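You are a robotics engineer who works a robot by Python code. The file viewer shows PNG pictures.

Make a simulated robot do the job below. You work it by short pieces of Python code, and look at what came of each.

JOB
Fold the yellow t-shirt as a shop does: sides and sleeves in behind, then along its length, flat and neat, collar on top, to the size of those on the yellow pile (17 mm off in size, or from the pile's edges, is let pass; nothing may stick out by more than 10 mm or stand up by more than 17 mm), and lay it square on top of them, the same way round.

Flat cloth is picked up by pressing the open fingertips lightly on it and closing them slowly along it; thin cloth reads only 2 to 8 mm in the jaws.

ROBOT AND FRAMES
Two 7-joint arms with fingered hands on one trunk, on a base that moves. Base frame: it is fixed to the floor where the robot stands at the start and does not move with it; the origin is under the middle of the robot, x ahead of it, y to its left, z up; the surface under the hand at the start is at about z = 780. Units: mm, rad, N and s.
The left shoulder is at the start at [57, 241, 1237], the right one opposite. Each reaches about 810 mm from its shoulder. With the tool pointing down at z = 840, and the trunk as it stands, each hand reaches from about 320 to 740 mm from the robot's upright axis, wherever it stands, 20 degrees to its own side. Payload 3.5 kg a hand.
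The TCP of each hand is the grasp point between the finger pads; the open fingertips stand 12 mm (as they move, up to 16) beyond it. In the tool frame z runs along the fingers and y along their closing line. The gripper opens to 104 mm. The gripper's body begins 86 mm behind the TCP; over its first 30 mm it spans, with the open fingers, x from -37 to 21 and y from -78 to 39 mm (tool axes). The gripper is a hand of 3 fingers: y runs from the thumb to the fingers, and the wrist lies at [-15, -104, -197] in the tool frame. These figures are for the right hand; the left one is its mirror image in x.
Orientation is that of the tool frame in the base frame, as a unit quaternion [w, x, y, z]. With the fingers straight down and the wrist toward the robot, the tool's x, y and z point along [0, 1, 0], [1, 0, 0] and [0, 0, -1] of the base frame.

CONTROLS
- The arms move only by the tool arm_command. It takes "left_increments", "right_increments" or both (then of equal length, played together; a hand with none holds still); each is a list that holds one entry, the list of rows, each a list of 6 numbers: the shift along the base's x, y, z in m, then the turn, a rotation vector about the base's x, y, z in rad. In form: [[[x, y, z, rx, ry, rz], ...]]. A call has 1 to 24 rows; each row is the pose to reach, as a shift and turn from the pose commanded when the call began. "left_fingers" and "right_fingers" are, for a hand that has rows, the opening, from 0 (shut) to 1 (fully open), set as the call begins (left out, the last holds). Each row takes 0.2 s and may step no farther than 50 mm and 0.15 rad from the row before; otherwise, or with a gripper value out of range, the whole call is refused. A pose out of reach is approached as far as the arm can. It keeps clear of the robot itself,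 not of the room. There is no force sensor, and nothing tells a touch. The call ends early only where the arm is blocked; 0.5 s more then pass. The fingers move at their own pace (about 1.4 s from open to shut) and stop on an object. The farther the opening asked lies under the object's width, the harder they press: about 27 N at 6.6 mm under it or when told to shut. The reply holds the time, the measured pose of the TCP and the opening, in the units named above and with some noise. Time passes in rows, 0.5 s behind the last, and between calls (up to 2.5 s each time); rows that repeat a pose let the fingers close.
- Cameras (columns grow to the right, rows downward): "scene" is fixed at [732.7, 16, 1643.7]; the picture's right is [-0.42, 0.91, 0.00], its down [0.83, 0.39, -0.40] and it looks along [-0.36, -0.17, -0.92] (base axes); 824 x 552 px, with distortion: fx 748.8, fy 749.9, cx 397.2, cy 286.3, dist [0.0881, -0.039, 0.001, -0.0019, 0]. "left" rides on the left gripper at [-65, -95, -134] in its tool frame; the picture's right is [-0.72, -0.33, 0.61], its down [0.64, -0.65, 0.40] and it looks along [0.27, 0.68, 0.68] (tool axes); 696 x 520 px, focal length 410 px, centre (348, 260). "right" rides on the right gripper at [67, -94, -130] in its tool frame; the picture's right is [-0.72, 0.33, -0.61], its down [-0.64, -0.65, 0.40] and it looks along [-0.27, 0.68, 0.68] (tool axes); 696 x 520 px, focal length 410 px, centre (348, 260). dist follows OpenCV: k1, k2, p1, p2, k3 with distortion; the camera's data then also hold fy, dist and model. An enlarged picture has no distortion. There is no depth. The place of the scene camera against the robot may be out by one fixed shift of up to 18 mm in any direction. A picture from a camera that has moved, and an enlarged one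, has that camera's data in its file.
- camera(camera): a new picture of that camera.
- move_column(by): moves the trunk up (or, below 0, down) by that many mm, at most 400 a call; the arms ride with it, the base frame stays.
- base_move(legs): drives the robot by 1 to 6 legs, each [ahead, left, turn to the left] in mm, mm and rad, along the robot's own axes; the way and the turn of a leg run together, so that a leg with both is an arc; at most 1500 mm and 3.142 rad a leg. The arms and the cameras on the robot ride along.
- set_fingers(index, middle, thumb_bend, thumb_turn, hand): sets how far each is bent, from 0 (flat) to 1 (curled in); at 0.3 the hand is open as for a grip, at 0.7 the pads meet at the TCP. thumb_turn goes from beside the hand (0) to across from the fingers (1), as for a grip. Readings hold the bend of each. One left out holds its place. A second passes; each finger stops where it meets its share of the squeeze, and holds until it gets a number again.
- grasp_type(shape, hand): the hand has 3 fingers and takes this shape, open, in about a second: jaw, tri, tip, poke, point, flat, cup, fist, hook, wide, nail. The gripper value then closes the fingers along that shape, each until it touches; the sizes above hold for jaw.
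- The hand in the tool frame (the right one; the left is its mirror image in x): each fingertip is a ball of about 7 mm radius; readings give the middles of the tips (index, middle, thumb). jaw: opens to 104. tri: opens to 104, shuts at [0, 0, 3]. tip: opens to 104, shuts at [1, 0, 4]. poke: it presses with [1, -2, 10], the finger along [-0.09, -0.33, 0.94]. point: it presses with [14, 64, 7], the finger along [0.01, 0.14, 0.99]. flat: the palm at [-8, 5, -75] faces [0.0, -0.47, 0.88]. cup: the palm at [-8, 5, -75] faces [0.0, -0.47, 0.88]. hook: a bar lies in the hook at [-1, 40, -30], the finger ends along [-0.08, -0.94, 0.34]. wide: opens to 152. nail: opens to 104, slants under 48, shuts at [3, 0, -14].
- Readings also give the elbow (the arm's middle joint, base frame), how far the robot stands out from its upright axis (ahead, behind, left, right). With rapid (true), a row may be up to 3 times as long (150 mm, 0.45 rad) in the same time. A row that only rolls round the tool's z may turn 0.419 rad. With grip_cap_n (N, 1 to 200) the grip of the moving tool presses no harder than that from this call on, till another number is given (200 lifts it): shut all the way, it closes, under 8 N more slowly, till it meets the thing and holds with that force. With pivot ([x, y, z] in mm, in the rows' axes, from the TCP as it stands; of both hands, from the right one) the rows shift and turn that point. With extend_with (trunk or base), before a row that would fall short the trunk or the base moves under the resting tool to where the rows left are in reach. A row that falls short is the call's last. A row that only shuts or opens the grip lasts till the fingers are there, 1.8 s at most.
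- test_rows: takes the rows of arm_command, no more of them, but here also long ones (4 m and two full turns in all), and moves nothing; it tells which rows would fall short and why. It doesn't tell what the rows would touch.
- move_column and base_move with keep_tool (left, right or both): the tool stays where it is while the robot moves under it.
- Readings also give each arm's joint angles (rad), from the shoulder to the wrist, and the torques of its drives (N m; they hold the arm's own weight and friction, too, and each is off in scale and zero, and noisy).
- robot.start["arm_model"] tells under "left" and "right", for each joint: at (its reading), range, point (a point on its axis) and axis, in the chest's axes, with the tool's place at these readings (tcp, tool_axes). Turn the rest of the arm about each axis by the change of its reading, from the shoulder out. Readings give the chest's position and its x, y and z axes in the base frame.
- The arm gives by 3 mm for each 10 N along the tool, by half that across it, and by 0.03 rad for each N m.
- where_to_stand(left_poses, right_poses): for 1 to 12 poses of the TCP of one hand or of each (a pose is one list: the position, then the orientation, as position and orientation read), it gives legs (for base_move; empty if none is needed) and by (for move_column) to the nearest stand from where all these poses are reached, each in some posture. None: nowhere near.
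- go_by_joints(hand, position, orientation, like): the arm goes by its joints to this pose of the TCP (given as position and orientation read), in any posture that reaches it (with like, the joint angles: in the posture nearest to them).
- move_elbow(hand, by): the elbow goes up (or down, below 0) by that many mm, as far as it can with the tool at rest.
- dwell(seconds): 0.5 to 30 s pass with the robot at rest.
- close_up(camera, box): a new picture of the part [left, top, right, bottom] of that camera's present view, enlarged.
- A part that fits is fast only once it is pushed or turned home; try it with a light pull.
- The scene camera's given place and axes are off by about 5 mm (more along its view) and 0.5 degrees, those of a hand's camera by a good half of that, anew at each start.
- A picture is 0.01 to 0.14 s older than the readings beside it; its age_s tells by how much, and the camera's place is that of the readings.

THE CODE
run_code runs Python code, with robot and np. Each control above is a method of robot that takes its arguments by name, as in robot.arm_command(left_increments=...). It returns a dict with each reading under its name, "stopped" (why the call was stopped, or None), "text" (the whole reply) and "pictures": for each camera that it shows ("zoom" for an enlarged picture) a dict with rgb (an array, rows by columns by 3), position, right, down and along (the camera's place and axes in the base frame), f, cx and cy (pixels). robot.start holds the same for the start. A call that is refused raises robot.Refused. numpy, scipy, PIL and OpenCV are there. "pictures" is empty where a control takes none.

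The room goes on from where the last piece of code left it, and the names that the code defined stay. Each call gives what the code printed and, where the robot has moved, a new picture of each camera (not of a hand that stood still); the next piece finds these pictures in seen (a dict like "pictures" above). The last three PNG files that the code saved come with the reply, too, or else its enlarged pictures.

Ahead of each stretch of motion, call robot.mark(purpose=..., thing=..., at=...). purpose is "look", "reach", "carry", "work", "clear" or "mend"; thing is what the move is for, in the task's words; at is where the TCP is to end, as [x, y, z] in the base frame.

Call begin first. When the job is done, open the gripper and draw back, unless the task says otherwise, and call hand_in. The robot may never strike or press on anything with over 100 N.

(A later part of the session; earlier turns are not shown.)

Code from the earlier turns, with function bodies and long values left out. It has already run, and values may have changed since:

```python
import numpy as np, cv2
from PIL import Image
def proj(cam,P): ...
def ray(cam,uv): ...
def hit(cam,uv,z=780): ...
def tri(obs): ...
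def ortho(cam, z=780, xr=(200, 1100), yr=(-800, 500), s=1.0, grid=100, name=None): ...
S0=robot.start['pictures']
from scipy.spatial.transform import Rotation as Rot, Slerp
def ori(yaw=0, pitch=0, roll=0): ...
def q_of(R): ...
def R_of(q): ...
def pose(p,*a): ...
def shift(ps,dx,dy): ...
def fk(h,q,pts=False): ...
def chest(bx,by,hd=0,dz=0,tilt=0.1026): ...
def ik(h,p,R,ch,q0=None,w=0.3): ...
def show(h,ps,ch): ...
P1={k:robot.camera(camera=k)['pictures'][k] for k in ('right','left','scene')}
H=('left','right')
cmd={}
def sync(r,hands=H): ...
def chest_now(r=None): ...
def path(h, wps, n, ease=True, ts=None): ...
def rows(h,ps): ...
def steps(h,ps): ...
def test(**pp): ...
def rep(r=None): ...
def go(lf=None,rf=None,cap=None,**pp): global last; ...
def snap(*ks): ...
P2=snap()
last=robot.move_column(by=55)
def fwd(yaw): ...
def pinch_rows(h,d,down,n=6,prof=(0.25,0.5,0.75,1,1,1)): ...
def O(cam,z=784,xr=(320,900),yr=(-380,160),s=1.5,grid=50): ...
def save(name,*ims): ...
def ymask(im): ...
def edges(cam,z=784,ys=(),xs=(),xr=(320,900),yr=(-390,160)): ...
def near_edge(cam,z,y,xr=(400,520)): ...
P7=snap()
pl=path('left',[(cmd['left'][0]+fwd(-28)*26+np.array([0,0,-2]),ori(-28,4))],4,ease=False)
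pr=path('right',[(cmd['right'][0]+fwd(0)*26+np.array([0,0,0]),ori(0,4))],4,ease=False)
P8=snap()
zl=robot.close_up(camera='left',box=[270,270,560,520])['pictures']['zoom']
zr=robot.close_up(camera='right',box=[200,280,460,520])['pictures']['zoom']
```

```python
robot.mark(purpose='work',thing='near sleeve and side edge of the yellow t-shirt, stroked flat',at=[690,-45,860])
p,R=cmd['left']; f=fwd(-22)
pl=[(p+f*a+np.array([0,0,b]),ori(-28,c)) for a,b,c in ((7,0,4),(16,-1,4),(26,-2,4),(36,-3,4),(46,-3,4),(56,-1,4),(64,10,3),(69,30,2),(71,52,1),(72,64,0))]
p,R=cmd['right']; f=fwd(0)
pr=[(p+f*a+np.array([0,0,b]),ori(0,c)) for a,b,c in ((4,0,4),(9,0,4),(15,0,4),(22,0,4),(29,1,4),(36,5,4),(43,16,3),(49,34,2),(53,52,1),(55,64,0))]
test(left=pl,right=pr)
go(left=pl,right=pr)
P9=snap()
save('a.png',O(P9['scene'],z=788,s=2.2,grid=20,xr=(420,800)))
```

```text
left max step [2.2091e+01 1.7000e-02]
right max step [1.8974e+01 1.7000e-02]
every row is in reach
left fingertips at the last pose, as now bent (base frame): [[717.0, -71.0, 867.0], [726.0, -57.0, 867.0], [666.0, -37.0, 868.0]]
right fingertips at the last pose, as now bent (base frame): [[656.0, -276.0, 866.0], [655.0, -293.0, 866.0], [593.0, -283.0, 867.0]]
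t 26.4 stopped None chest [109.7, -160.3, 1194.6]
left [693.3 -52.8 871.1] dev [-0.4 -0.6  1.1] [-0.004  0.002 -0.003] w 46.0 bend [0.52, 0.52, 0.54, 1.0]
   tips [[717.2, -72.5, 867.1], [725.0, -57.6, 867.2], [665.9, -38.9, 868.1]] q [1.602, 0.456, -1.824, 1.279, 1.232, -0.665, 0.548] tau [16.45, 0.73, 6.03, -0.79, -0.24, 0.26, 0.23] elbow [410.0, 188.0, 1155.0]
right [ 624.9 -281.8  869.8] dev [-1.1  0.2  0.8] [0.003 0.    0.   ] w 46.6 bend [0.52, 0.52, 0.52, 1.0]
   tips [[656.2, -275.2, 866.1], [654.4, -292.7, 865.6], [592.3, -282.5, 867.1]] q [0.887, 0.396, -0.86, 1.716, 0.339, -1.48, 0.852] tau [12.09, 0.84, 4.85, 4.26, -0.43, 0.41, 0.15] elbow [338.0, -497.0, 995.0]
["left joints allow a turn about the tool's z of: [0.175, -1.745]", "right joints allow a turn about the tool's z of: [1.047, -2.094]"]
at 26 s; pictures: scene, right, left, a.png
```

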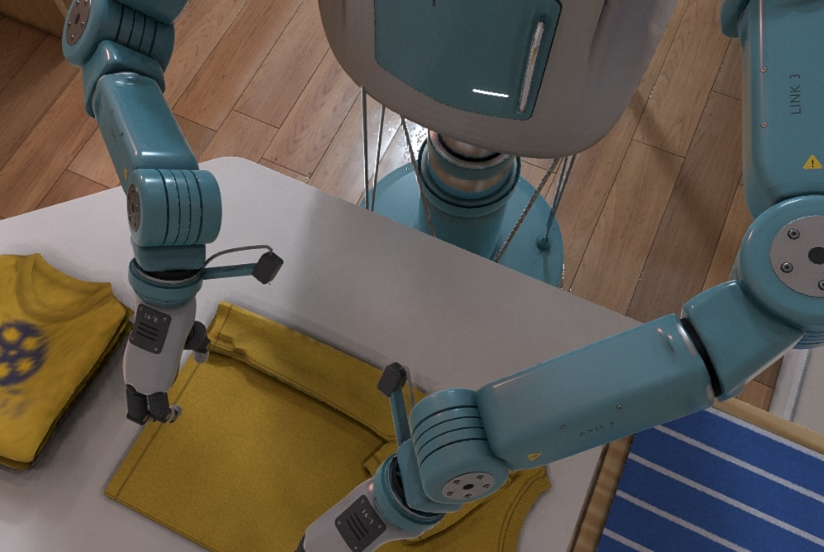

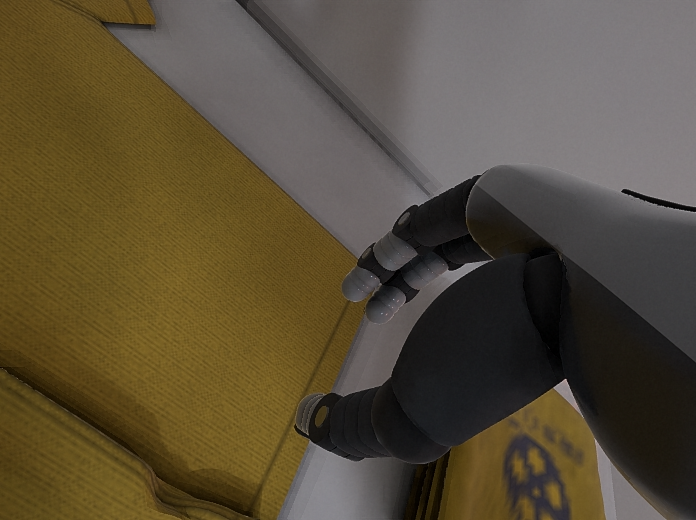

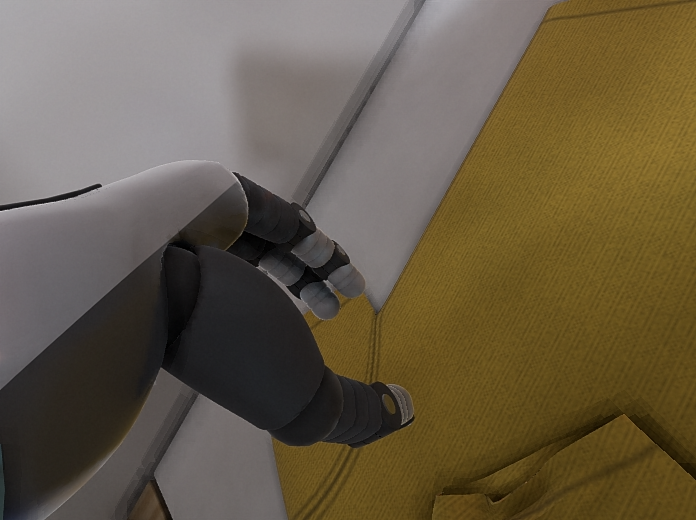

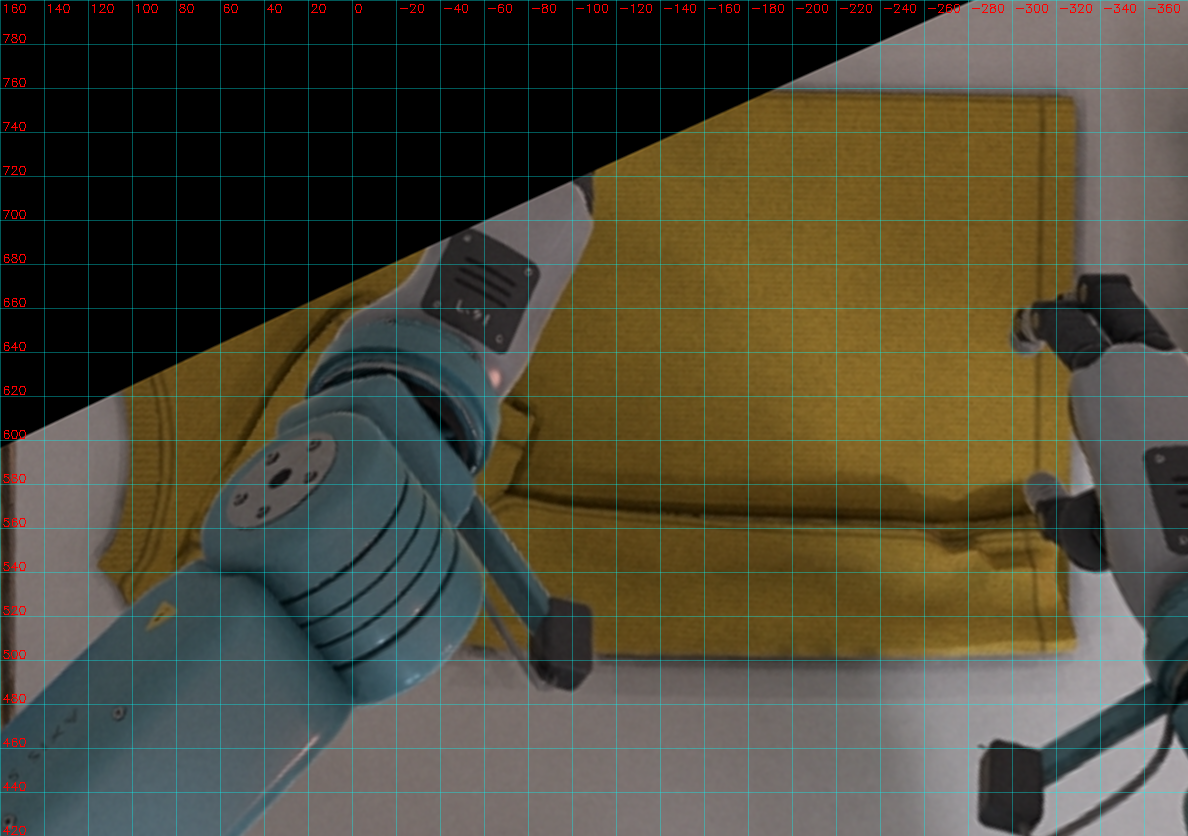

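```python
zl=robot.close_up(camera='left',box=[410,370,696,520])['pictures']['zoom']
zr=robot.close_up(camera='right',box=[90,400,320,520])['pictures']['zoom']
zs=robot.close_up(camera='scene',box=[180,290,300,390])['pictures']['zoom']
save('b.png',zl['rgb'],zr['rgb']); save('c.png',zs['rgb'])
save('a.png',O(P9['left'],z=784,s=2,grid=20,xr=(560,900),yr=(-360,120)),O(P9['right'],z=784,s=2,grid=20,xr=(560,900),yr=(-360,0)))
print(last['text'])
```

```text
t: 26.4
left_position: [693.3, -52.8, 871.1]
left_orientation: [0.001, 0.858, 0.514, -0.002]
left_grip_width: 46.0
left_shape: jaw
left_bend: [0.52, 0.52, 0.54, 1.0]
left_fingertips: [[-6.1, 30.4, 4.0], [10.7, 30.2, 3.8], [-0.7, -30.7, 3.0]]
left_joint angles: [1.602, 0.456, -1.824, 1.279, 1.232, -0.665, 0.548]
left_joint torques: [16.45, 0.73, 6.03, -0.79, -0.24, 0.26, 0.23]
left_elbow: [410.0, 188.0, 1155.0]
right_position: [624.9, -281.8, 869.8]
right_orientation: [-0.001, 0.707, 0.707, 0.001]
right_grip_width: 46.6
right_shape: jaw
right_bend: [0.52, 0.52, 0.52, 1.0]
right_fingertips: [[6.6, 31.3, 3.7], [-10.9, 29.5, 4.2], [-0.7, -32.6, 2.7]]
right_joint angles: [0.887, 0.396, -0.86, 1.716, 0.339, -1.48, 0.852]
right_joint torques: [12.09, 0.84, 4.85, 4.26, -0.43, 0.41, 0.15]
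right_elbow: [338.0, -497.0, 995.0]
left joints allow a turn about the tool's z of: [0.175, -1.745]
right joints allow a turn about the tool's z of: [1.047, -2.094]
trunk travel left (down, up): [-288.0, 466.0]
robot x, y, heading: [61.1, -157.8, 0.001]
stands out: [700.0, 240.0, 420.0, 410.0]
chest position: [109.7, -160.3, 1194.6]
chest axes: [[0.9906, -0.0001, -0.1367], [0.0001, 1.0, 0.0], [0.1367, 0.0, 0.9906]]
at 26 s; pictures: b.png, c.png, a.png
```

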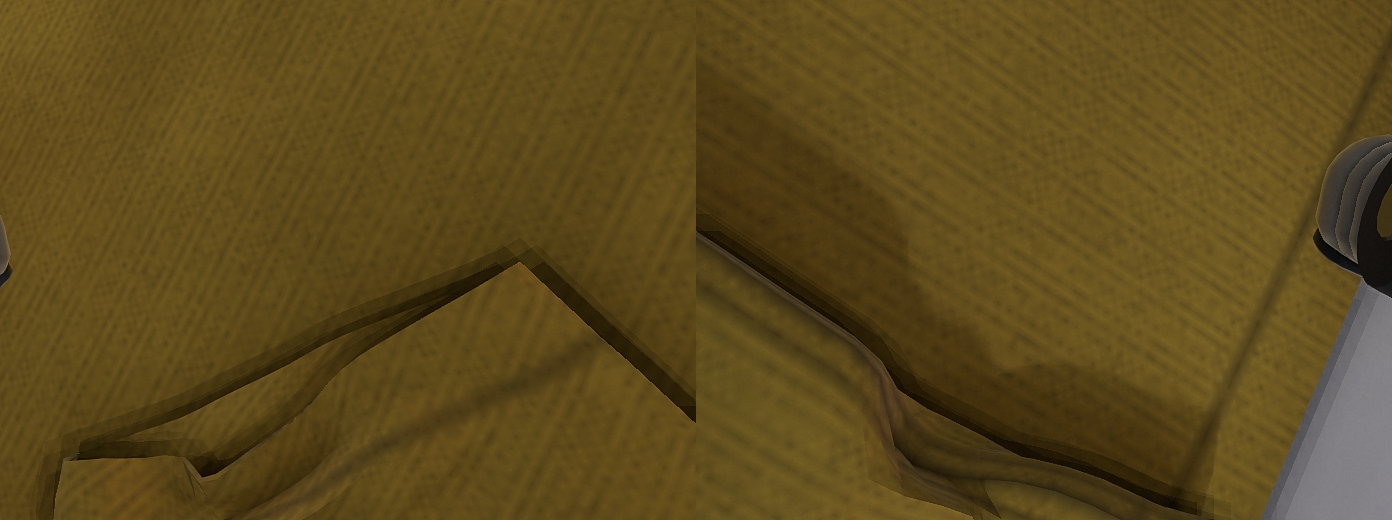

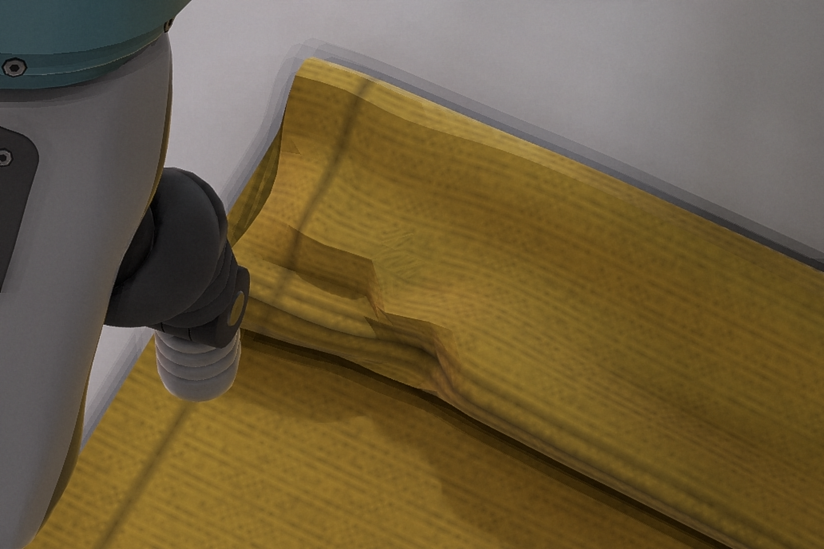

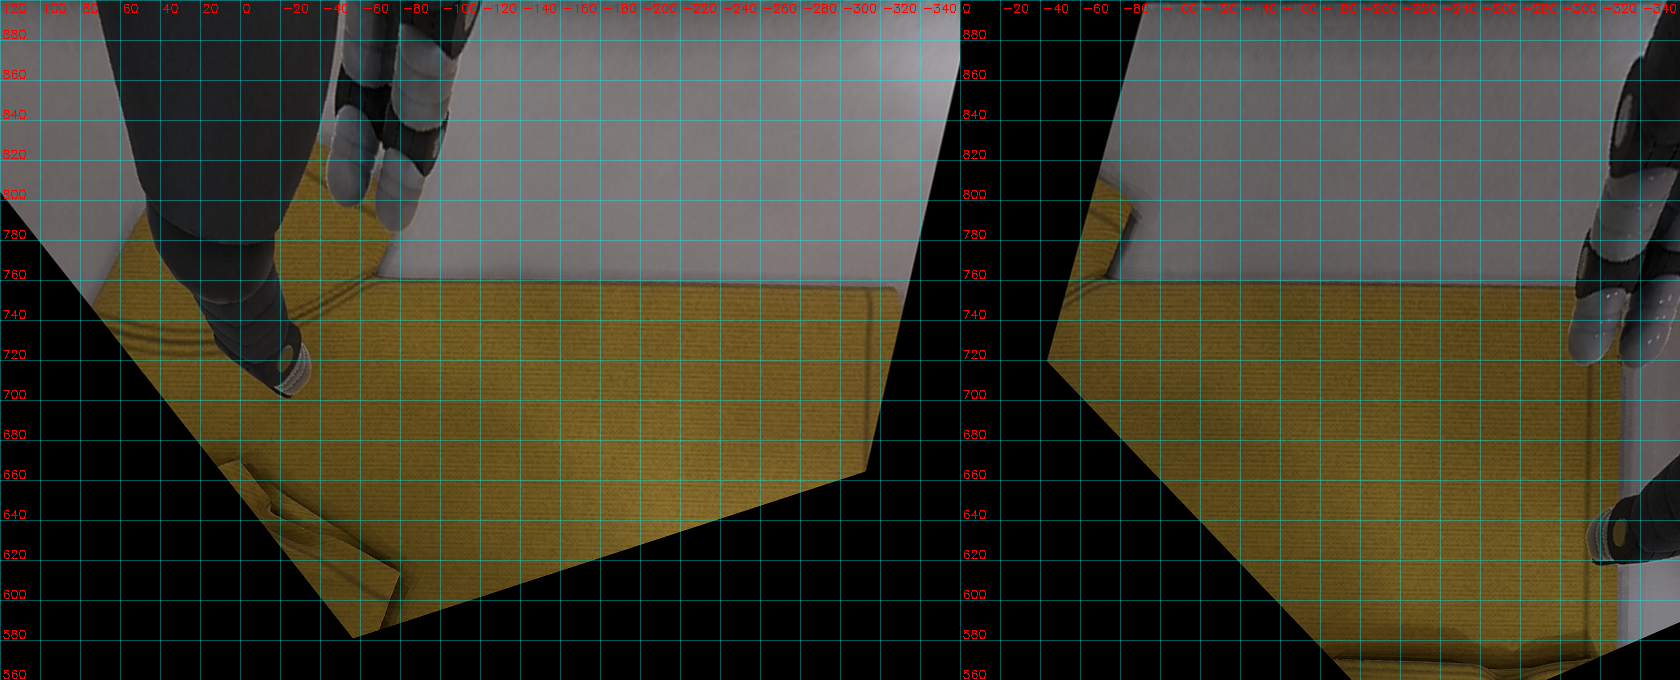

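```python
def crop(im,box,s=2):
    return cv2.resize(np.ascontiguousarray(im[box[1]:box[3],box[0]:box[2]]),None,fx=s,fy=s,interpolation=cv2.INTER_CUBIC)
def gridpx(im,box,s=2,g=50):
    c=crop(im,box,s)
    for u in range((box[0]//g+1)*g,box[2],g): cv2.line(c,((u-box[0])*s,0),((u-box[0])*s,8),(255,255,0),1); cv2.putText(c,str(u),((u-box[0])*s,20),0,0.4,(255,255,0),1)
    for v in range((box[1]//g+1)*g,box[3],g): cv2.line(c,(0,(v-box[1])*s),(8,(v-box[1])*s),(255,255,0),1); cv2.putText(c,str(v),(10,(v-box[1])*s),0,0.4,(255,255,0),1)
    return c
Image.fromarray(np.vstack([np.hstack([gridpx(S0['scene']['rgb'],(424,0,824,300)),gridpx(P1['scene']['rgb'],(290,0,690,300))]),np.hstack([gridpx(P2['scene']['rgb'],(290,0,690,300)),gridpx(P9['scene']['rgb'],(290,0,690,300))])])).save('a.png')
```

```text
at 26 s; pictures: a.png
```

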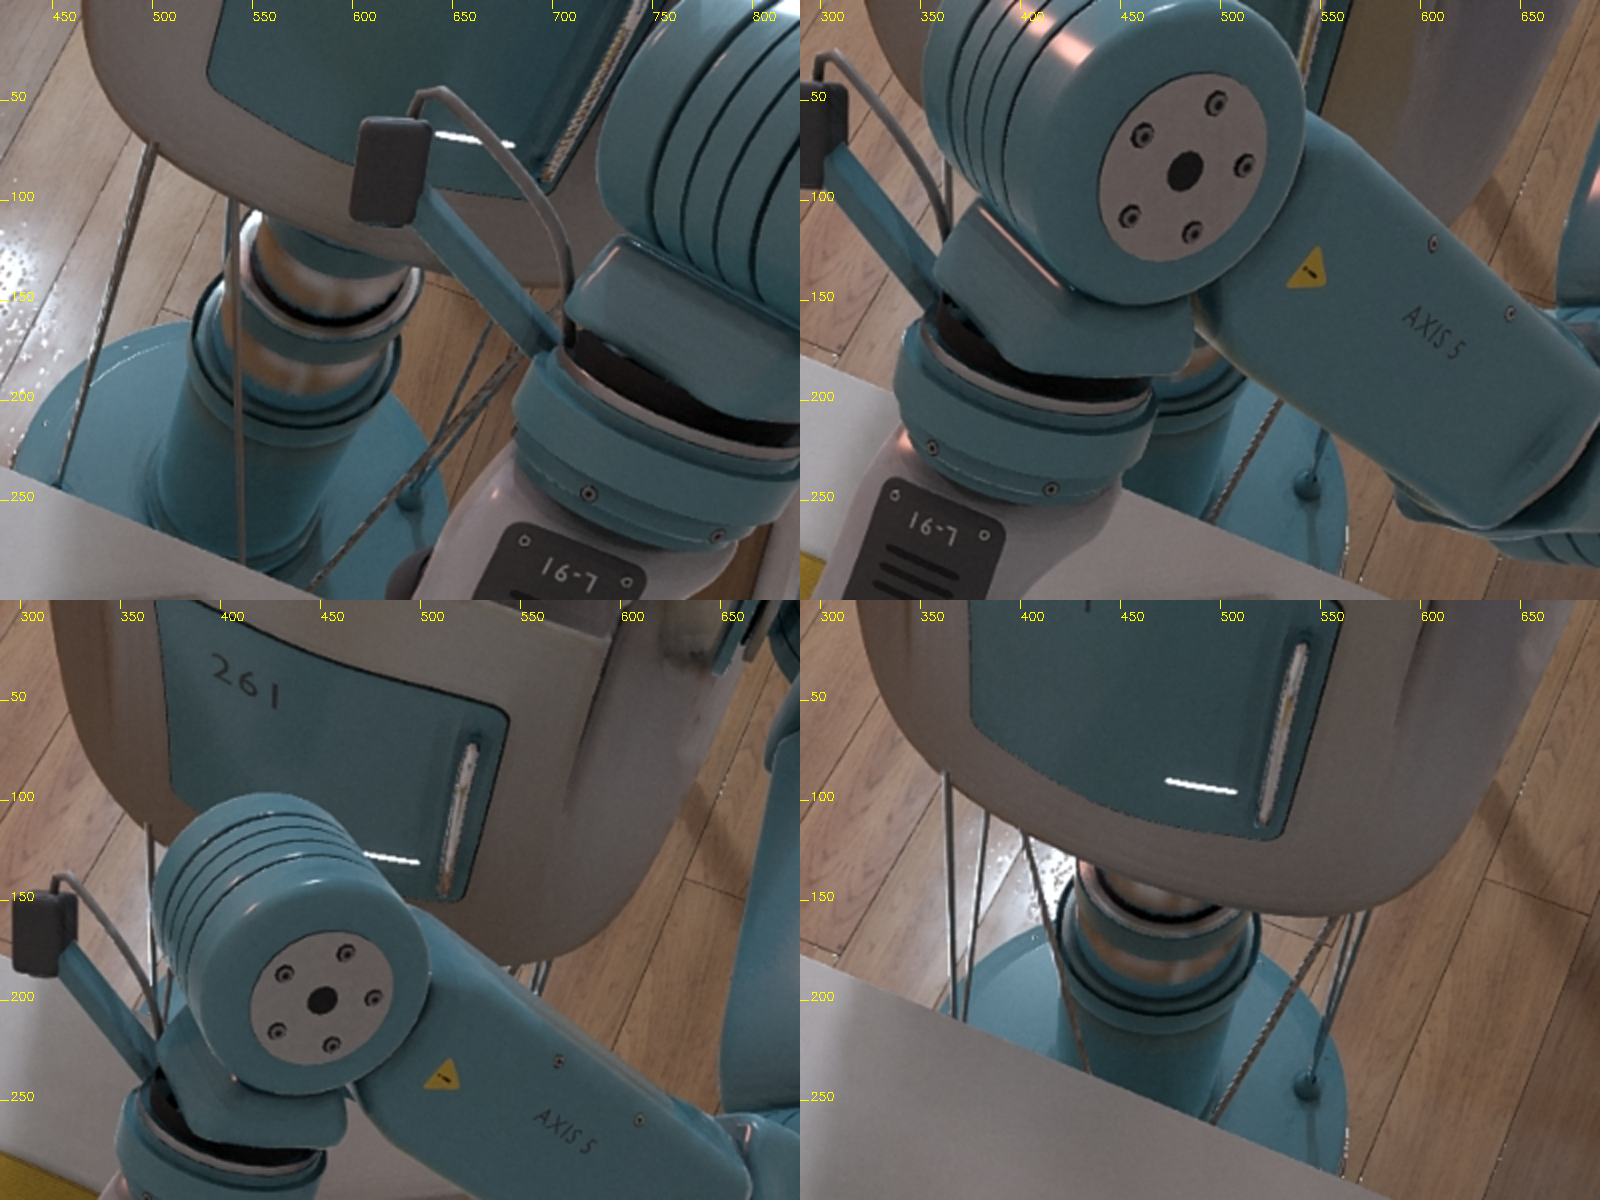

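```python
def in_chest(cam,c,tilt):
    C=Rot.from_euler('y',tilt).as_matrix(); d=dict(cam)
    d['position']=C.T@(cam['position']-np.array(c))
    for k in ('right','down','along'): d[k]=C.T@cam[k]
    return d
cA=in_chest(S0['scene'],(36.9,0,1239),0.1026); cC=in_chest(P2['scene'],(127.5,-160.3,1139.3),0.188); cD=in_chest(P9['scene'],(109.7,-160.3,1194.6),0.137)
print(tri([(cA,(528,39)),(cC,(375,95)),(cD,(376,59))]))
print(tri([(cA,(699,99)),(cC,(519,151)),(cD,(528,119))]))
for uv,c in (((600,121),cA),((450,138),cD),((550,158),cD),((540,182),cC)):
    r_=ray(c,uv); print([np.round(c['position']+r_*(x-c['position'][0])/r_[0]).tolist() for x in (60,80,100)])
def chest2(bx,by,hd,dz):
    tilt=0.1026-dz*0.00085; off=36.9+2.9-dz*0.29
    Rz=Rot.from_euler('z',hd,degrees=True).as_matrix()
    return np.array([bx,by,1239+dz])+Rz@np.array([off,0,0]), Rz@Rot.from_euler('y',tilt).as_matrix()
farL=[pose((808,-25,793),-32),pose((683,-22,885),0),pose((572,-20,806),28,6),pose((500,-55,806),28)]
farR=[pose((734,-293,793),0),pose((683,-293,826),0),pose((645,-293,806),0),pose((590,-293,806),0)]
for st in ((61,-158,0,-225),(61,-158,0,-200),(100,-158,0,-160)):
    print(st); show('left',farL,chest2(*st)); show('right',farR,chest2(*st))
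```

```text
(array([ 124.06975633, -100.59388588, -251.19706409]), [array([-0., -1.]), array([ 0.5, -0.3]), array([-0.4,  1.2])])
(array([ 127.17940857,   94.2659294 , -248.57606996]), [array([-0.4, -0.7]), array([0. , 0.5]), array([0.3, 0.1])])
[[60.0, 7.0, -458.0], [80.0, 7.0, -426.0], [100.0, 8.0, -394.0]]
[[60.0, -30.0, -507.0], [80.0, -21.0, -465.0], [100.0, -13.0, -423.0]]
[[60.0, 124.0, -452.0], [80.0, 126.0, -412.0], [100.0, 128.0, -373.0]]
[[60.0, 120.0, -481.0], [80.0, 123.0, -431.0], [100.0, 125.0, -382.0]]
(61, -158, 0, -225)
   left [808. -25. 793.] err 0.0 [ 1.66  0.34 -1.16  0.93  1.23 -1.07 -0.04] elbow [474. 158. 959.] d_sw 544
   left [683. -22. 885.] err 0.0 [ 2.03  0.63 -1.54  1.78  1.13 -1.41  1.18] elbow [ 443.  236. 1052.] d_sw 410
   left [572. -20. 806.] err 0.0 [ 2.17  0.49 -1.94  2.23  1.05 -1.69  2.24] elbow [ 455.  200. 1082.] d_sw 308
   left [500. -55. 806.] err 0.0 [ 2.27  0.35 -1.94  2.35  1.28 -1.65  2.47] elbow [ 459.  160. 1113.] d_sw 277
   right [ 734. -293.  793.] err 0.0 [ 1.74  0.54 -1.45  1.56  0.91 -1.29  1.08] elbow [ 457. -528.  978.] d_sw 454
   right [ 683. -293.  826.] err 0.0 [ 1.88  0.63 -1.54  1.81  0.99 -1.37  1.23] elbow [ 445. -554. 1012.] d_sw 404
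   right [ 645. -293.  806.] err 0.0 [ 1.85  0.69 -1.58  1.98  0.93 -1.4   1.35] elbow [ 436. -568. 1005.] d_sw 367
   right [ 590. -293.  806.] err 0.0 [ 1.91  0.74 -1.64  2.21  0.93 -1.46  1.51] elbow [ 427. -581. 1017.] d_sw 314
(61, -158, 0, -200)
   left [808. -25. 793.] err 0.0 [ 1.6   0.3  -1.14  0.85  1.22 -1.03 -0.1 ] elbow [468. 147. 973.] d_sw 553
   left [683. -22. 885.] err 0.0 [ 1.94  0.62 -1.54  1.76  1.07 -1.38  1.19] elbow [ 439.  235. 1060.] d_sw 413
   left [572. -20. 806.] err 0.0 [ 2.06  0.49 -1.95  2.19  0.96 -1.69  2.23] elbow [ 453.  200. 1083.] d_sw 317
   left [500. -55. 806.] err 0.0 [ 2.16  0.34 -1.97  2.33  1.18 -1.66  2.47] elbow [ 460.  160. 1114.] d_sw 284
   right [ 734. -293.  793.] err 0.0 [ 1.65  0.52 -1.42  1.51  0.85 -1.26  1.05] elbow [ 450. -523.  984.] d_sw 462
   right [ 683. -293.  826.] err 0.0 [ 1.78  0.62 -1.52  1.78  0.92 -1.34  1.22] elbow [ 439. -551. 1018.] d_sw 411
   right [ 645. -293.  806.] err 0.0 [ 1.75  0.68 -1.56  1.94  0.86 -1.38  1.33] elbow [ 430. -565. 1010.] d_sw 375
   right [ 590. -293.  806.] err 0.0 [ 1.8   0.74 -1.63  2.17  0.85 -1.45  1.5 ] elbow [ 420. -580. 1020.] d_sw 322
(100, -158, 0, -160)
   left [808. -25. 793.] err 0.0 [ 1.45  0.39 -1.15  1.06  1.13 -0.99  0.02] elbow [480. 173. 983.] d_sw 530
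   left [683. -22. 885.] err 0.0 [ 1.83  0.67 -1.57  1.9   0.97 -1.38  1.3 ] elbow [ 460.  247. 1079.] d_sw 384
   left [572. -20. 806.] err 0.0 [ 1.91  0.47 -1.99  2.25  0.85 -1.74  2.34] elbow [ 487.  195. 1091.] d_sw 301
   left [500. -55. 806.] err 0.0 [ 2.    0.29 -2.03  2.38  1.07 -1.72  2.61] elbow [ 499.  145. 1119.] d_sw 270
   right [ 734. -293.  793.] err 0.0 [ 1.5   0.56 -1.42  1.62  0.74 -1.26  1.13] elbow [ 465. -534.  997.] d_sw 441
   right [ 683. -293.  826.] err 0.0 [ 1.64  0.66 -1.53  1.89  0.8  -1.35  1.3 ] elbow [ 458. -561. 1032.] d_sw 387
   right [ 645. -293.  806.] err 0.0 [ 1.59  0.7  -1.56  2.04  0.73 -1.4   1.4 ] elbow [ 448. -572. 1020.] d_sw 354
   right [ 590. -293.  806.] err 0.0 [ 1.62  0.75 -1.64  2.25  0.69 -1.48  1.56] elbow [ 441. -583. 1027.] d_sw 303
at 26 s; pictures: none, as the robot has not moved
```

```python
robot.mark(purpose='reach',thing='far sleeve and hem corner of the yellow t-shirt',at=[808,-25,793])
last=robot.move_column(by=-170,keep_tool='both'); rep(); print(last['chest axes'],last['stands out'])
sync(last)
for h in H: cmd[h]=(cmd[h][0]+np.array([0.7,0,-1.0]),cmd[h][1])
pl=path('left',[((770,-35,852),ori(-30,1)),((806,-25,814),ori(-31,2))],7)
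pr=path('right',[((700,-290,850),ori(0,1)),((733,-294,814),ori(0,2))],7)
test(left=pl,right=pr)
```

```text
t 29.6 stopped None chest [173.3, -160.3, 1026.9]
left [693.4 -52.3 871.8] dev [-0.3 -0.1  1.8] [-0.004 -0.    -0.003] w 46.0 bend [0.52, 0.52, 0.54, 1.0]
   tips [[717.3, -72.0, 867.9], [725.1, -57.1, 868.0], [666.0, -38.4, 868.7]] q [2.079, 0.648, -1.672, 1.709, 1.34, -1.028, 0.674] tau [13.94, -0.91, 6.35, -1.54, -0.28, 0.37, 0.16] elbow [446.0, 239.0, 1066.0]
right [ 625.3 -281.8  870.5] dev [-0.7  0.2  1.5] [ 0.001 -0.001  0.   ] w 46.6 bend [0.52, 0.52, 0.52, 1.0]
   tips [[656.6, -275.2, 866.9], [654.8, -292.7, 866.3], [592.7, -282.5, 867.8]] q [1.342, 0.401, -0.747, 2.063, 0.609, -2.009, 0.953] tau [12.05, 0.76, 4.73, 1.81, -0.46, 0.43, 0.08] elbow [447.0, -501.0, 890.0]
[[0.9496, -0.0001, -0.3133], [0.0001, 1.0, 0.0], [0.3133, 0.0, 0.9496]] [700.0, 240.0, 460.0, 410.0]
left max step [2.327e+01 1.100e-02]
right max step [2.2043e+01 8.0000e-03]
every row is in reach
left fingertips at the last pose, as now bent (base frame): [[828.0, -45.0, 811.0], [836.0, -31.0, 811.0], [778.0, -9.0, 810.0]]
right fingertips at the last pose, as now bent (base frame): [[763.0, -288.0, 811.0], [762.0, -305.0, 811.0], [700.0, -295.0, 810.0]]
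at 30 s; pictures: scene
```

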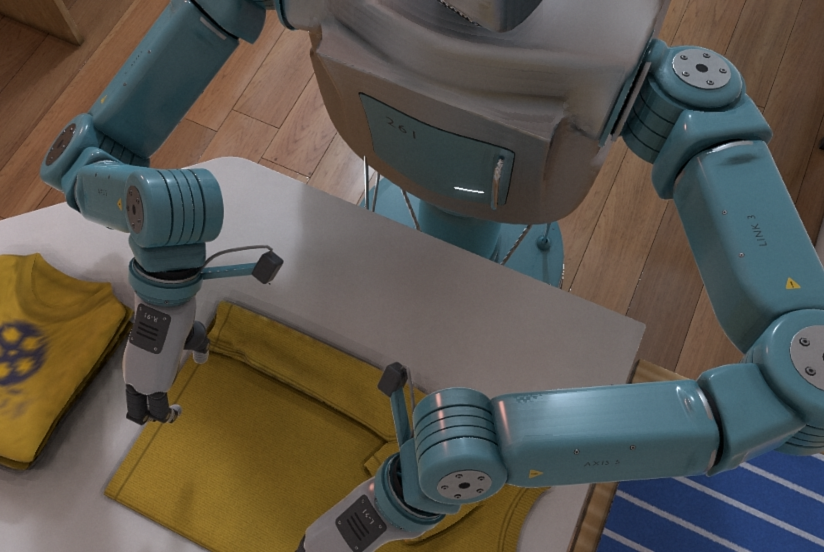

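```python
last=robot.move_elbow(hand='right',by=130); rep()
test(left=pl,right=pr)
```

```text
t 31.1 stopped None chest [174.5, -160.3, 1024.2]
left [693.3 -52.3 871.1] dev [-0.8  0.   0.3] [ 0.001  0.003 -0.   ] w 46.0 bend [0.52, 0.52, 0.54, 1.0]
   tips [[717.2, -72.0, 867.1], [725.0, -57.1, 867.2], [665.9, -38.4, 868.1]] q [2.086, 0.648, -1.669, 1.712, 1.344, -1.033, 0.674] tau [14.62, -0.56, 6.45, -1.23, -0.27, 0.31, 0.17] elbow [447.0, 239.0, 1065.0]
right [ 625.4 -282.1  870. ] dev [-0.6 -0.3  0.5] [ 0.     0.    -0.003] w 46.6 bend [0.52, 0.52, 0.52, 1.0]
   tips [[656.7, -275.6, 866.4], [654.9, -293.1, 865.8], [592.8, -282.7, 867.3]] q [1.861, 0.658, -1.361, 2.066, 1.0, -1.62, 1.34] tau [12.13, 0.63, 6.72, 0.52, -0.65, 0.28, 0.08] elbow [449.0, -563.0, 1015.0]
left max step [2.327e+01 1.100e-02]
right max step [2.2043e+01 8.0000e-03]
every row is in reach
left fingertips at the last pose, as now bent (base frame): [[828.0, -45.0, 811.0], [836.0, -31.0, 811.0], [778.0, -9.0, 810.0]]
right fingertips at the last pose, as now bent (base frame): [[763.0, -288.0, 811.0], [762.0, -305.0, 811.0], [700.0, -295.0, 810.0]]
at 31 s; pictures: scene
```

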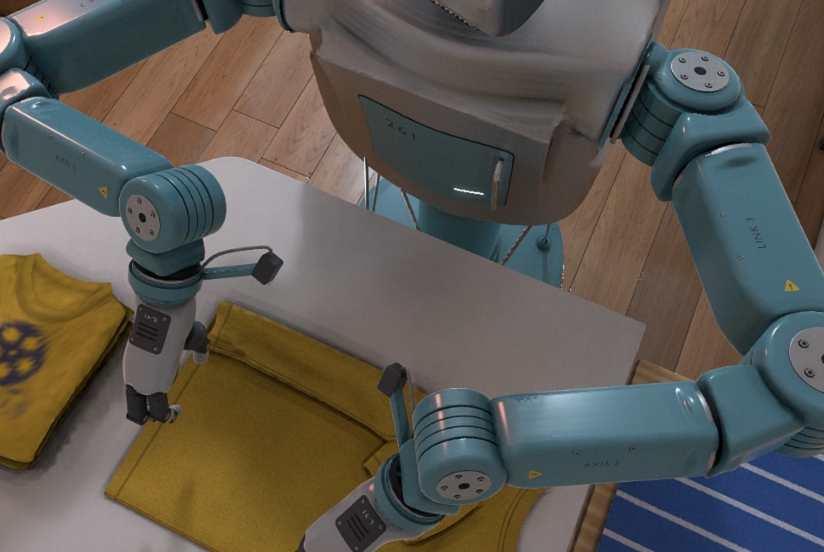

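```python
go(left=pl,right=pr,lf=0.31,rf=0.31)
P10=snap()
def draw(im,pts,xr,yr,s,col=(255,0,0)):
    for p in pts: cv2.circle(im,(int(round((yr[1]-p[1])*s)),int(round((xr[1]-p[0])*s))),int(7*s),col,1)
    return im
def tips(h,r=None):
    r=r or last
    return np.array(r[h+'_position'])+R_of(r[h+'_orientation']).apply(np.array(r[h+'_fingertips']))
def OT(cam,h,xr,yr,z=784,s=3.2): return draw(ortho(cam,z=z,xr=xr,yr=yr,s=s,grid=20),tips(h),xr,yr,s)
save('a.png',OT(P10['left'],'left',(720,900),(-130,70)),OT(P10['right'],'right',(640,820),(-370,-170)))
```

```text
t 32.9 stopped None chest [174.0, -160.3, 1024.9]
left [805.  -24.6 814.7] dev [-1.   0.4  0.7] [0.001 0.007 0.009] w 30.6 bend [0.58, 0.57, 0.59, 1.0]
   tips [[821.8, -41.2, 811.3], [830.3, -27.1, 811.3], [784.4, -12.6, 810.6]] q [1.885, 0.452, -1.593, 1.086, 1.496, -0.876, 0.133] tau [16.43, -0.38, 5.31, -0.54, -0.12, 0.55, 0.22] elbow [477.0, 186.0, 1016.0]
right [ 732.4 -294.   814.4] dev [-0.6  0.   0.4] [ 0.     0.007 -0.003] w 33.0 bend [0.58, 0.58, 0.57, 1.0]
   tips [[755.4, -287.7, 810.6], [755.5, -305.2, 811.3], [708.6, -293.6, 810.3]] q [1.763, 0.56, -1.424, 1.634, 0.871, -1.332, 1.11] tau [14.21, 0.86, 6.61, 1.22, -0.59, 0.33, 0.16] elbow [462.0, -537.0, 988.0]
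["left joints allow a turn about the tool's z of: [0.524, -1.571]", "right joints allow a turn about the tool's z of: [1.745, -1.745]"]
at 33 s; pictures: scene, right, left, a.png
```

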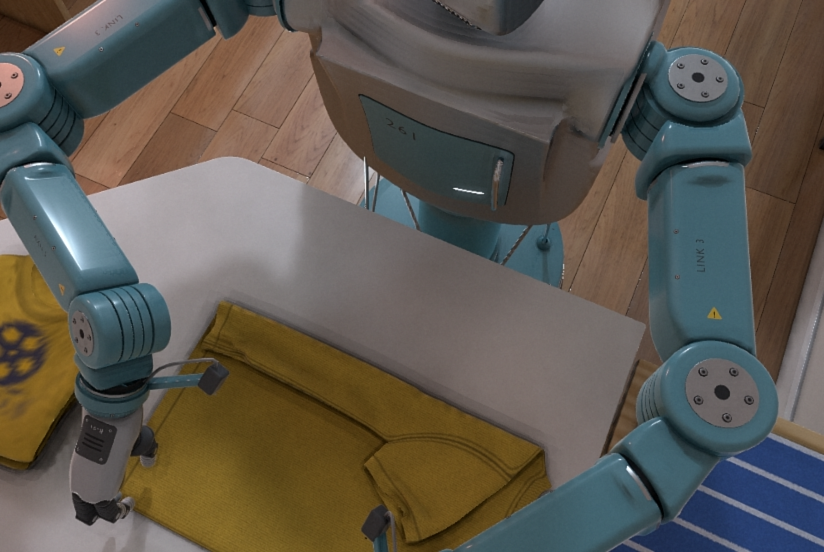

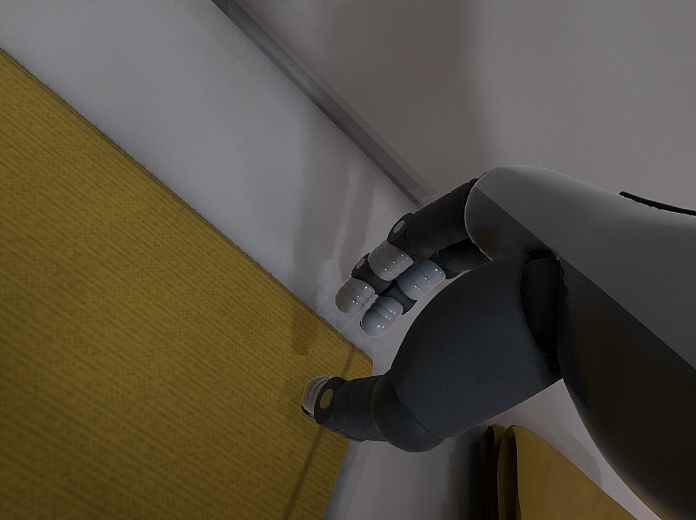

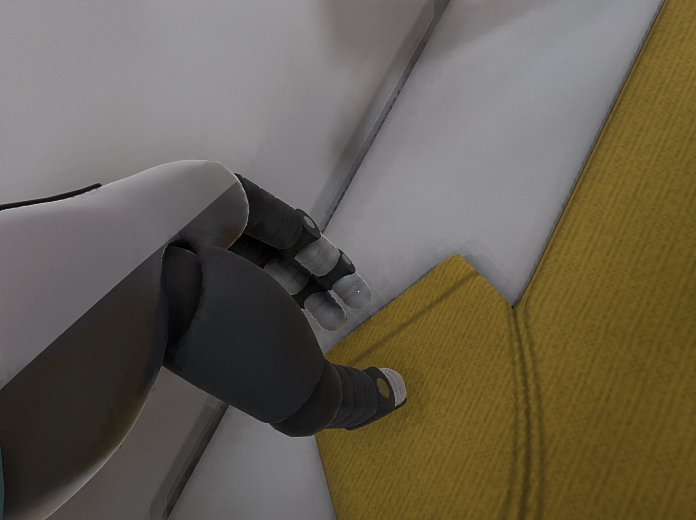

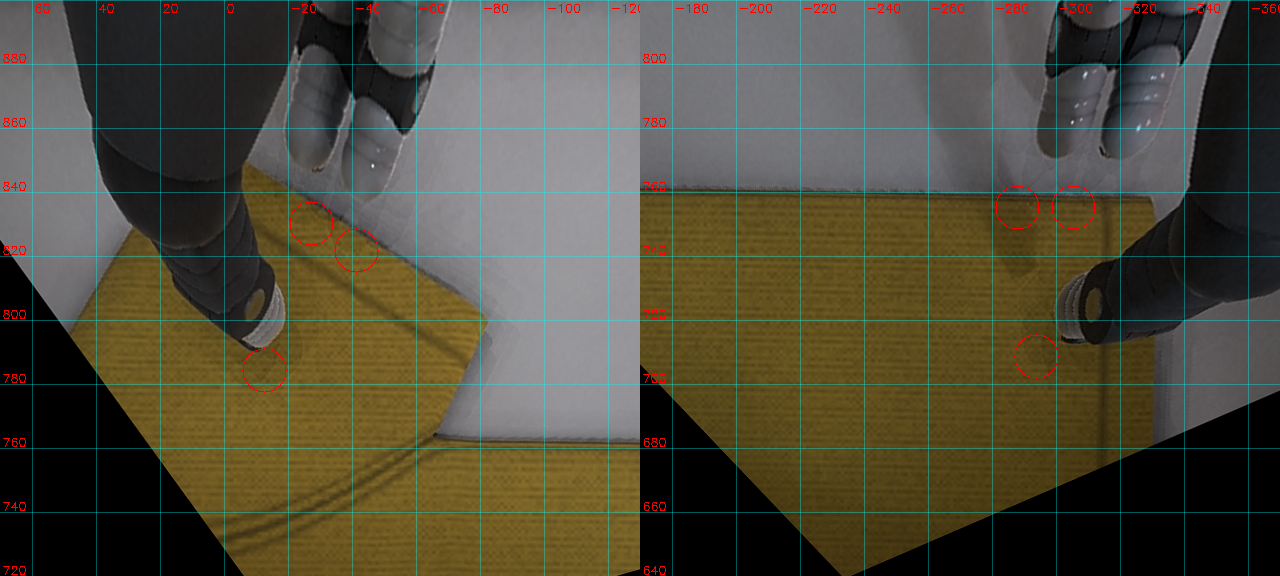

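```python
pl=path('left',[((809.5,-27,790.8),ori(-31,2.5))],4)
pr=path('right',[((735,-293,791),ori(0,2))],4)
go(left=pl,right=pr)
go(left=pinch_rows('left',fwd(-31)*-12,1.0,prof=(0.35,0.7,1,1,1,1)),right=pinch_rows('right',fwd(0)*-12,1.0,prof=(0.35,0.7,1,1,1,1)),lf=0,rf=0,cap=7)
zl=robot.close_up(camera='left',box=[260,240,520,440])['pictures']['zoom']
zr=robot.close_up(camera='right',box=[200,250,460,450])['pictures']['zoom']
save('b.png',zl['rgb'],zr['rgb'])
P11=snap()
save('a.png',O(P11['scene'],z=788,s=2.2,grid=20,xr=(460,800)))
edges(P11['scene'],z=789,ys=(-315,-250,-200,-150,-100,-50,0,50,80),xs=(520,560,600))
```

```text
t 34.0 stopped None chest [173.3, -160.3, 1024.8]
left [808.6 -26.6 794.4] dev [-0.9  0.4  3.6] [ 0.003 -0.001 -0.   ] w 30.8 bend [0.58, 0.58, 0.59, 1.0]
   tips [[825.3, -43.4, 791.3], [834.0, -29.4, 791.4], [788.2, -14.4, 790.0]] q [1.862, 0.44, -1.632, 1.063, 1.508, -0.808, 0.113] tau [14.47, -0.63, 4.3, -0.81, 0.01, 0.17, 0.13] elbow [478.0, 183.0, 1008.0]
right [ 733.5 -292.9  793.5] dev [-1.5  0.1  2.5] [-0.001  0.005 -0.003] w 33.2 bend [0.58, 0.58, 0.57, 1.0]
   tips [[756.5, -286.6, 789.8], [756.6, -304.1, 790.4], [709.7, -292.5, 789.4]] q [1.723, 0.555, -1.436, 1.62, 0.831, -1.299, 1.122] tau [12.53, 0.53, 5.43, 0.91, -0.22, 0.28, 0.07] elbow [461.0, -535.0, 977.0]
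["left joints allow a turn about the tool's z of: [0.524, -1.571]", "right joints allow a turn about the tool's z of: [1.745, -1.745]"]
t 35.7 stopped None chest [173.6, -160.4, 1024.2]
left [798.5 -21.8 794.7] dev [-0.7 -1.   4.9] [ 0.    -0.005 -0.001] w 0.0 bend [0.68, 0.7, 0.7, 1.0]
   tips [[797.9, -29.8, 790.3], [807.6, -14.3, 789.8], [790.1, -16.6, 789.3]] q [1.869, 0.49, -1.641, 1.152, 1.477, -0.801, 0.166] tau [12.65, 0.37, 3.22, -0.62, -0.02, -0.35, 0.16] elbow [473.0, 197.0, 1009.0]
right [ 722.6 -292.7  793.9] dev [-0.4  0.3  3.9] [ 0.003  0.004 -0.003] w 0.0 bend [0.7, 0.71, 0.7, 1.0]
   tips [[726.6, -287.2, 789.6], [725.7, -303.2, 791.1], [711.7, -292.8, 789.1]] q [1.737, 0.578, -1.457, 1.679, 0.833, -1.309, 1.162] tau [11.38, 0.69, 4.21, 0.43, -0.03, -0.1, 0.01] elbow [459.0, -542.0, 979.0]
["left joints allow a turn about the tool's z of: [0.698, -1.745]", "right joints allow a turn about the tool's z of: [1.745, -1.92]"]
 y -315 x from 505.5 to 671.5 w 166.0
 y -250 x from 504.0 to 739.0 w 235.0
 y -200 x from 503.5 to 748.0 w 244.5
 y -150 x from 504.0 to 741.0 w 237.0
 y -100 x from 505.5 to 718.0 w 212.5
 y -50 x from 509.0 to 695.5 w 186.5
 y 0 x from 510.5 to 671.5 w 161.0
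 y 50 x from 512.0 to 637.0 w 125.0
 y 80 x from 512.5 to 597.5 w 85.0
 x 520 y from -325.5 to 98.5 l 424.0
 x 560 y from -324.5 to 107.5 l 432.0
 x 600 y from -324.5 to 78.0 l 402.5
at 36 s; pictures: scene, right, left, b.png, a.png
```

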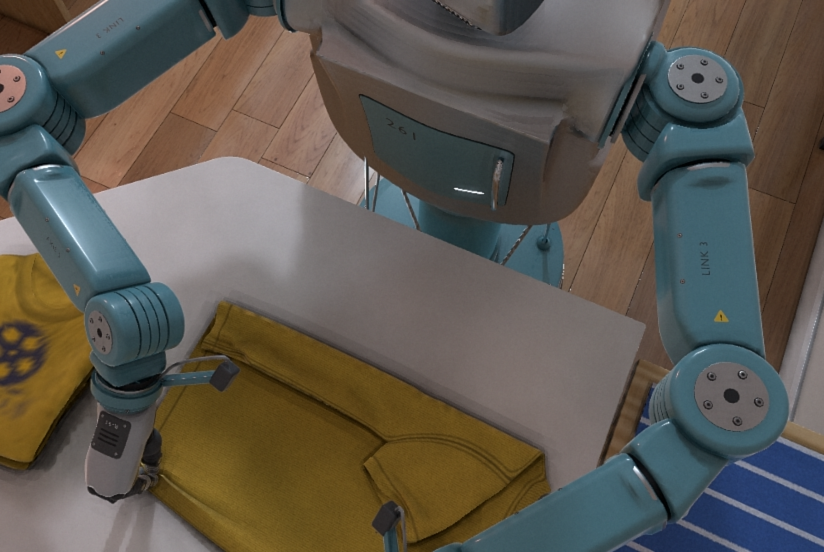

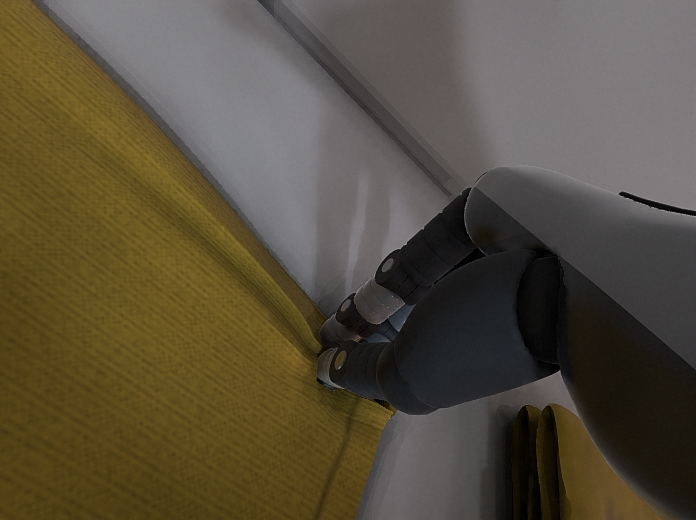

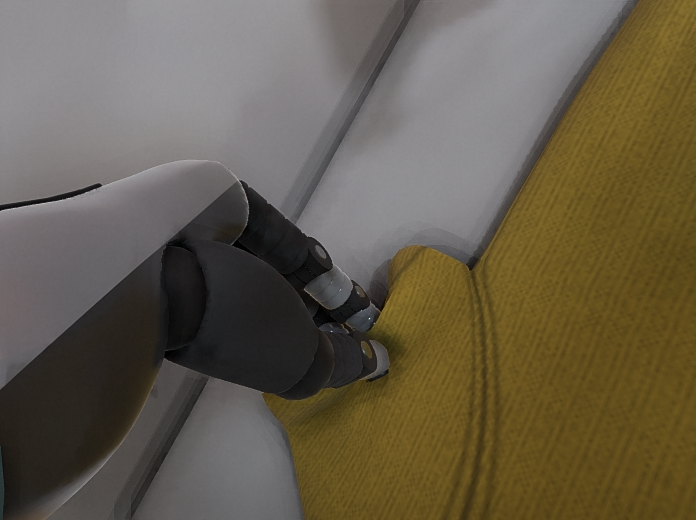

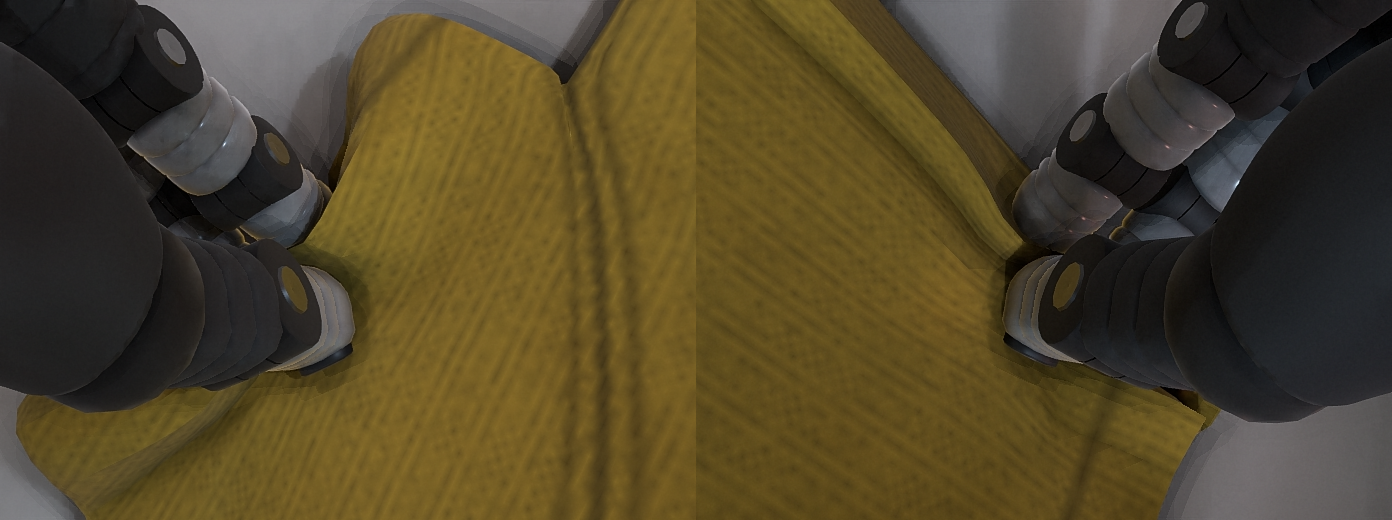

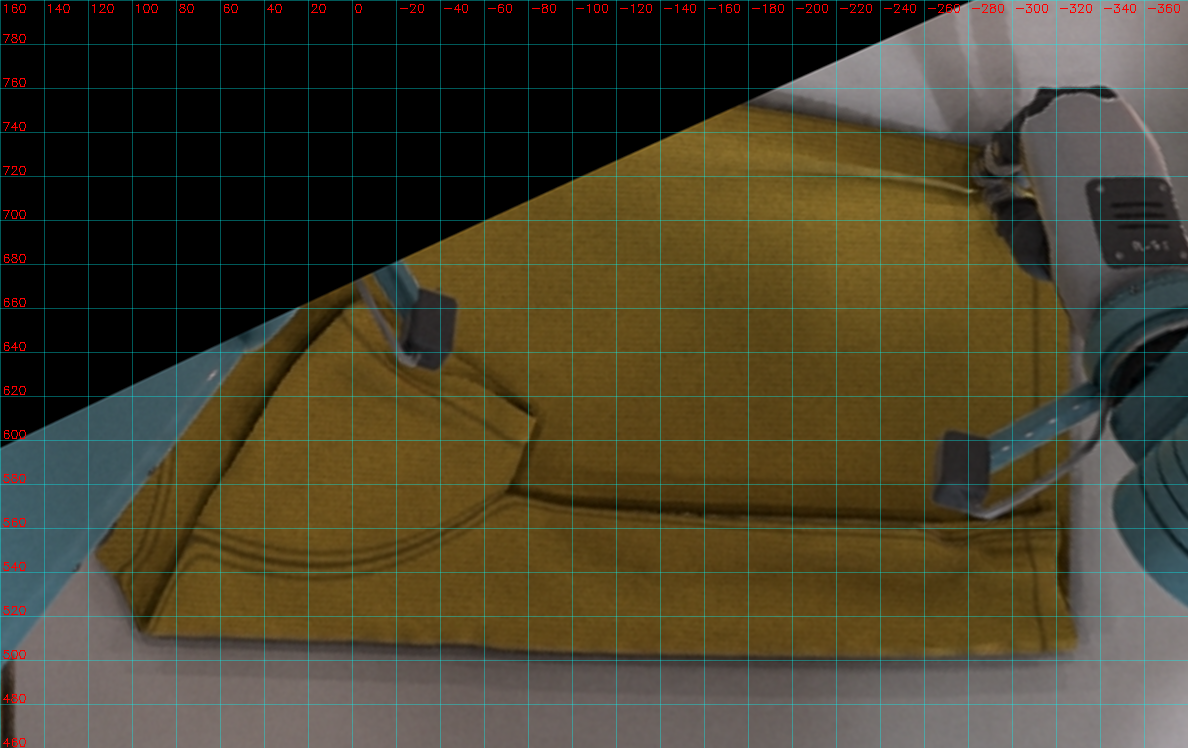

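```python
robot.mark(purpose='work',thing='far side and sleeve of the yellow t-shirt, folded in',at=[602,-16,810])
pl=path('left',[((790,-21,822),ori(-25,3)),((750,-20,862),ori(-13,4)),((692,-19,882),ori(0,5))],8)
pr=path('right',[((720,-293,803),ori(0,3)),((707,-293,816),ori(0,4)),((688,-292,823),ori(0,5))],8)
test(left=pl,right=pr)
go(left=pl,right=pr)
```

```text
left max step [25.756  0.091]
right max step [8.828e+00 8.000e-03]
every row is in reach
left fingertips at the last pose, as now bent (base frame): [[696.0, -25.0, 878.0], [695.0, -7.0, 879.0], [682.0, -18.0, 878.0]]
right fingertips at the last pose, as now bent (base frame): [[690.0, -287.0, 819.0], [689.0, -304.0, 819.0], [678.0, -293.0, 818.0]]
t 38.4 stopped None chest [174.9, -160.3, 1023.3]
left [691.6 -18.1 883.2] dev [-0.4  0.9  1.2] [-0.002  0.001  0.007] w 0.0 bend [0.7, 0.71, 0.7, 1.0]
   tips [[697.8, -24.3, 878.6], [695.8, -5.7, 878.9], [684.2, -16.7, 878.1]] q [2.138, 0.668, -1.7, 1.88, 1.056, -1.299, 1.316] tau [13.97, -0.95, 6.26, -1.99, -0.52, 0.05, 0.12] elbow [441.0, 245.0, 1075.0]
right [ 687.4 -292.2  823.3] dev [-0.6 -0.2  0.3] [-0.001  0.009 -0.001] w 0.0 bend [0.7, 0.71, 0.7, 1.0]
   tips [[689.8, -286.7, 819.9], [688.4, -304.0, 818.8], [678.1, -292.8, 818.7]] q [1.766, 0.646, -1.429, 1.895, 0.808, -1.428, 1.257] tau [13.91, 0.04, 6.63, 0.54, -0.51, 0.23, 0.07] elbow [450.0, -560.0, 988.0]
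["left joints allow a turn about the tool's z of: [2.443, -2.269]", "right joints allow a turn about the tool's z of: [2.443, -2.618]"]
at 38 s; pictures: scene, right, left
```

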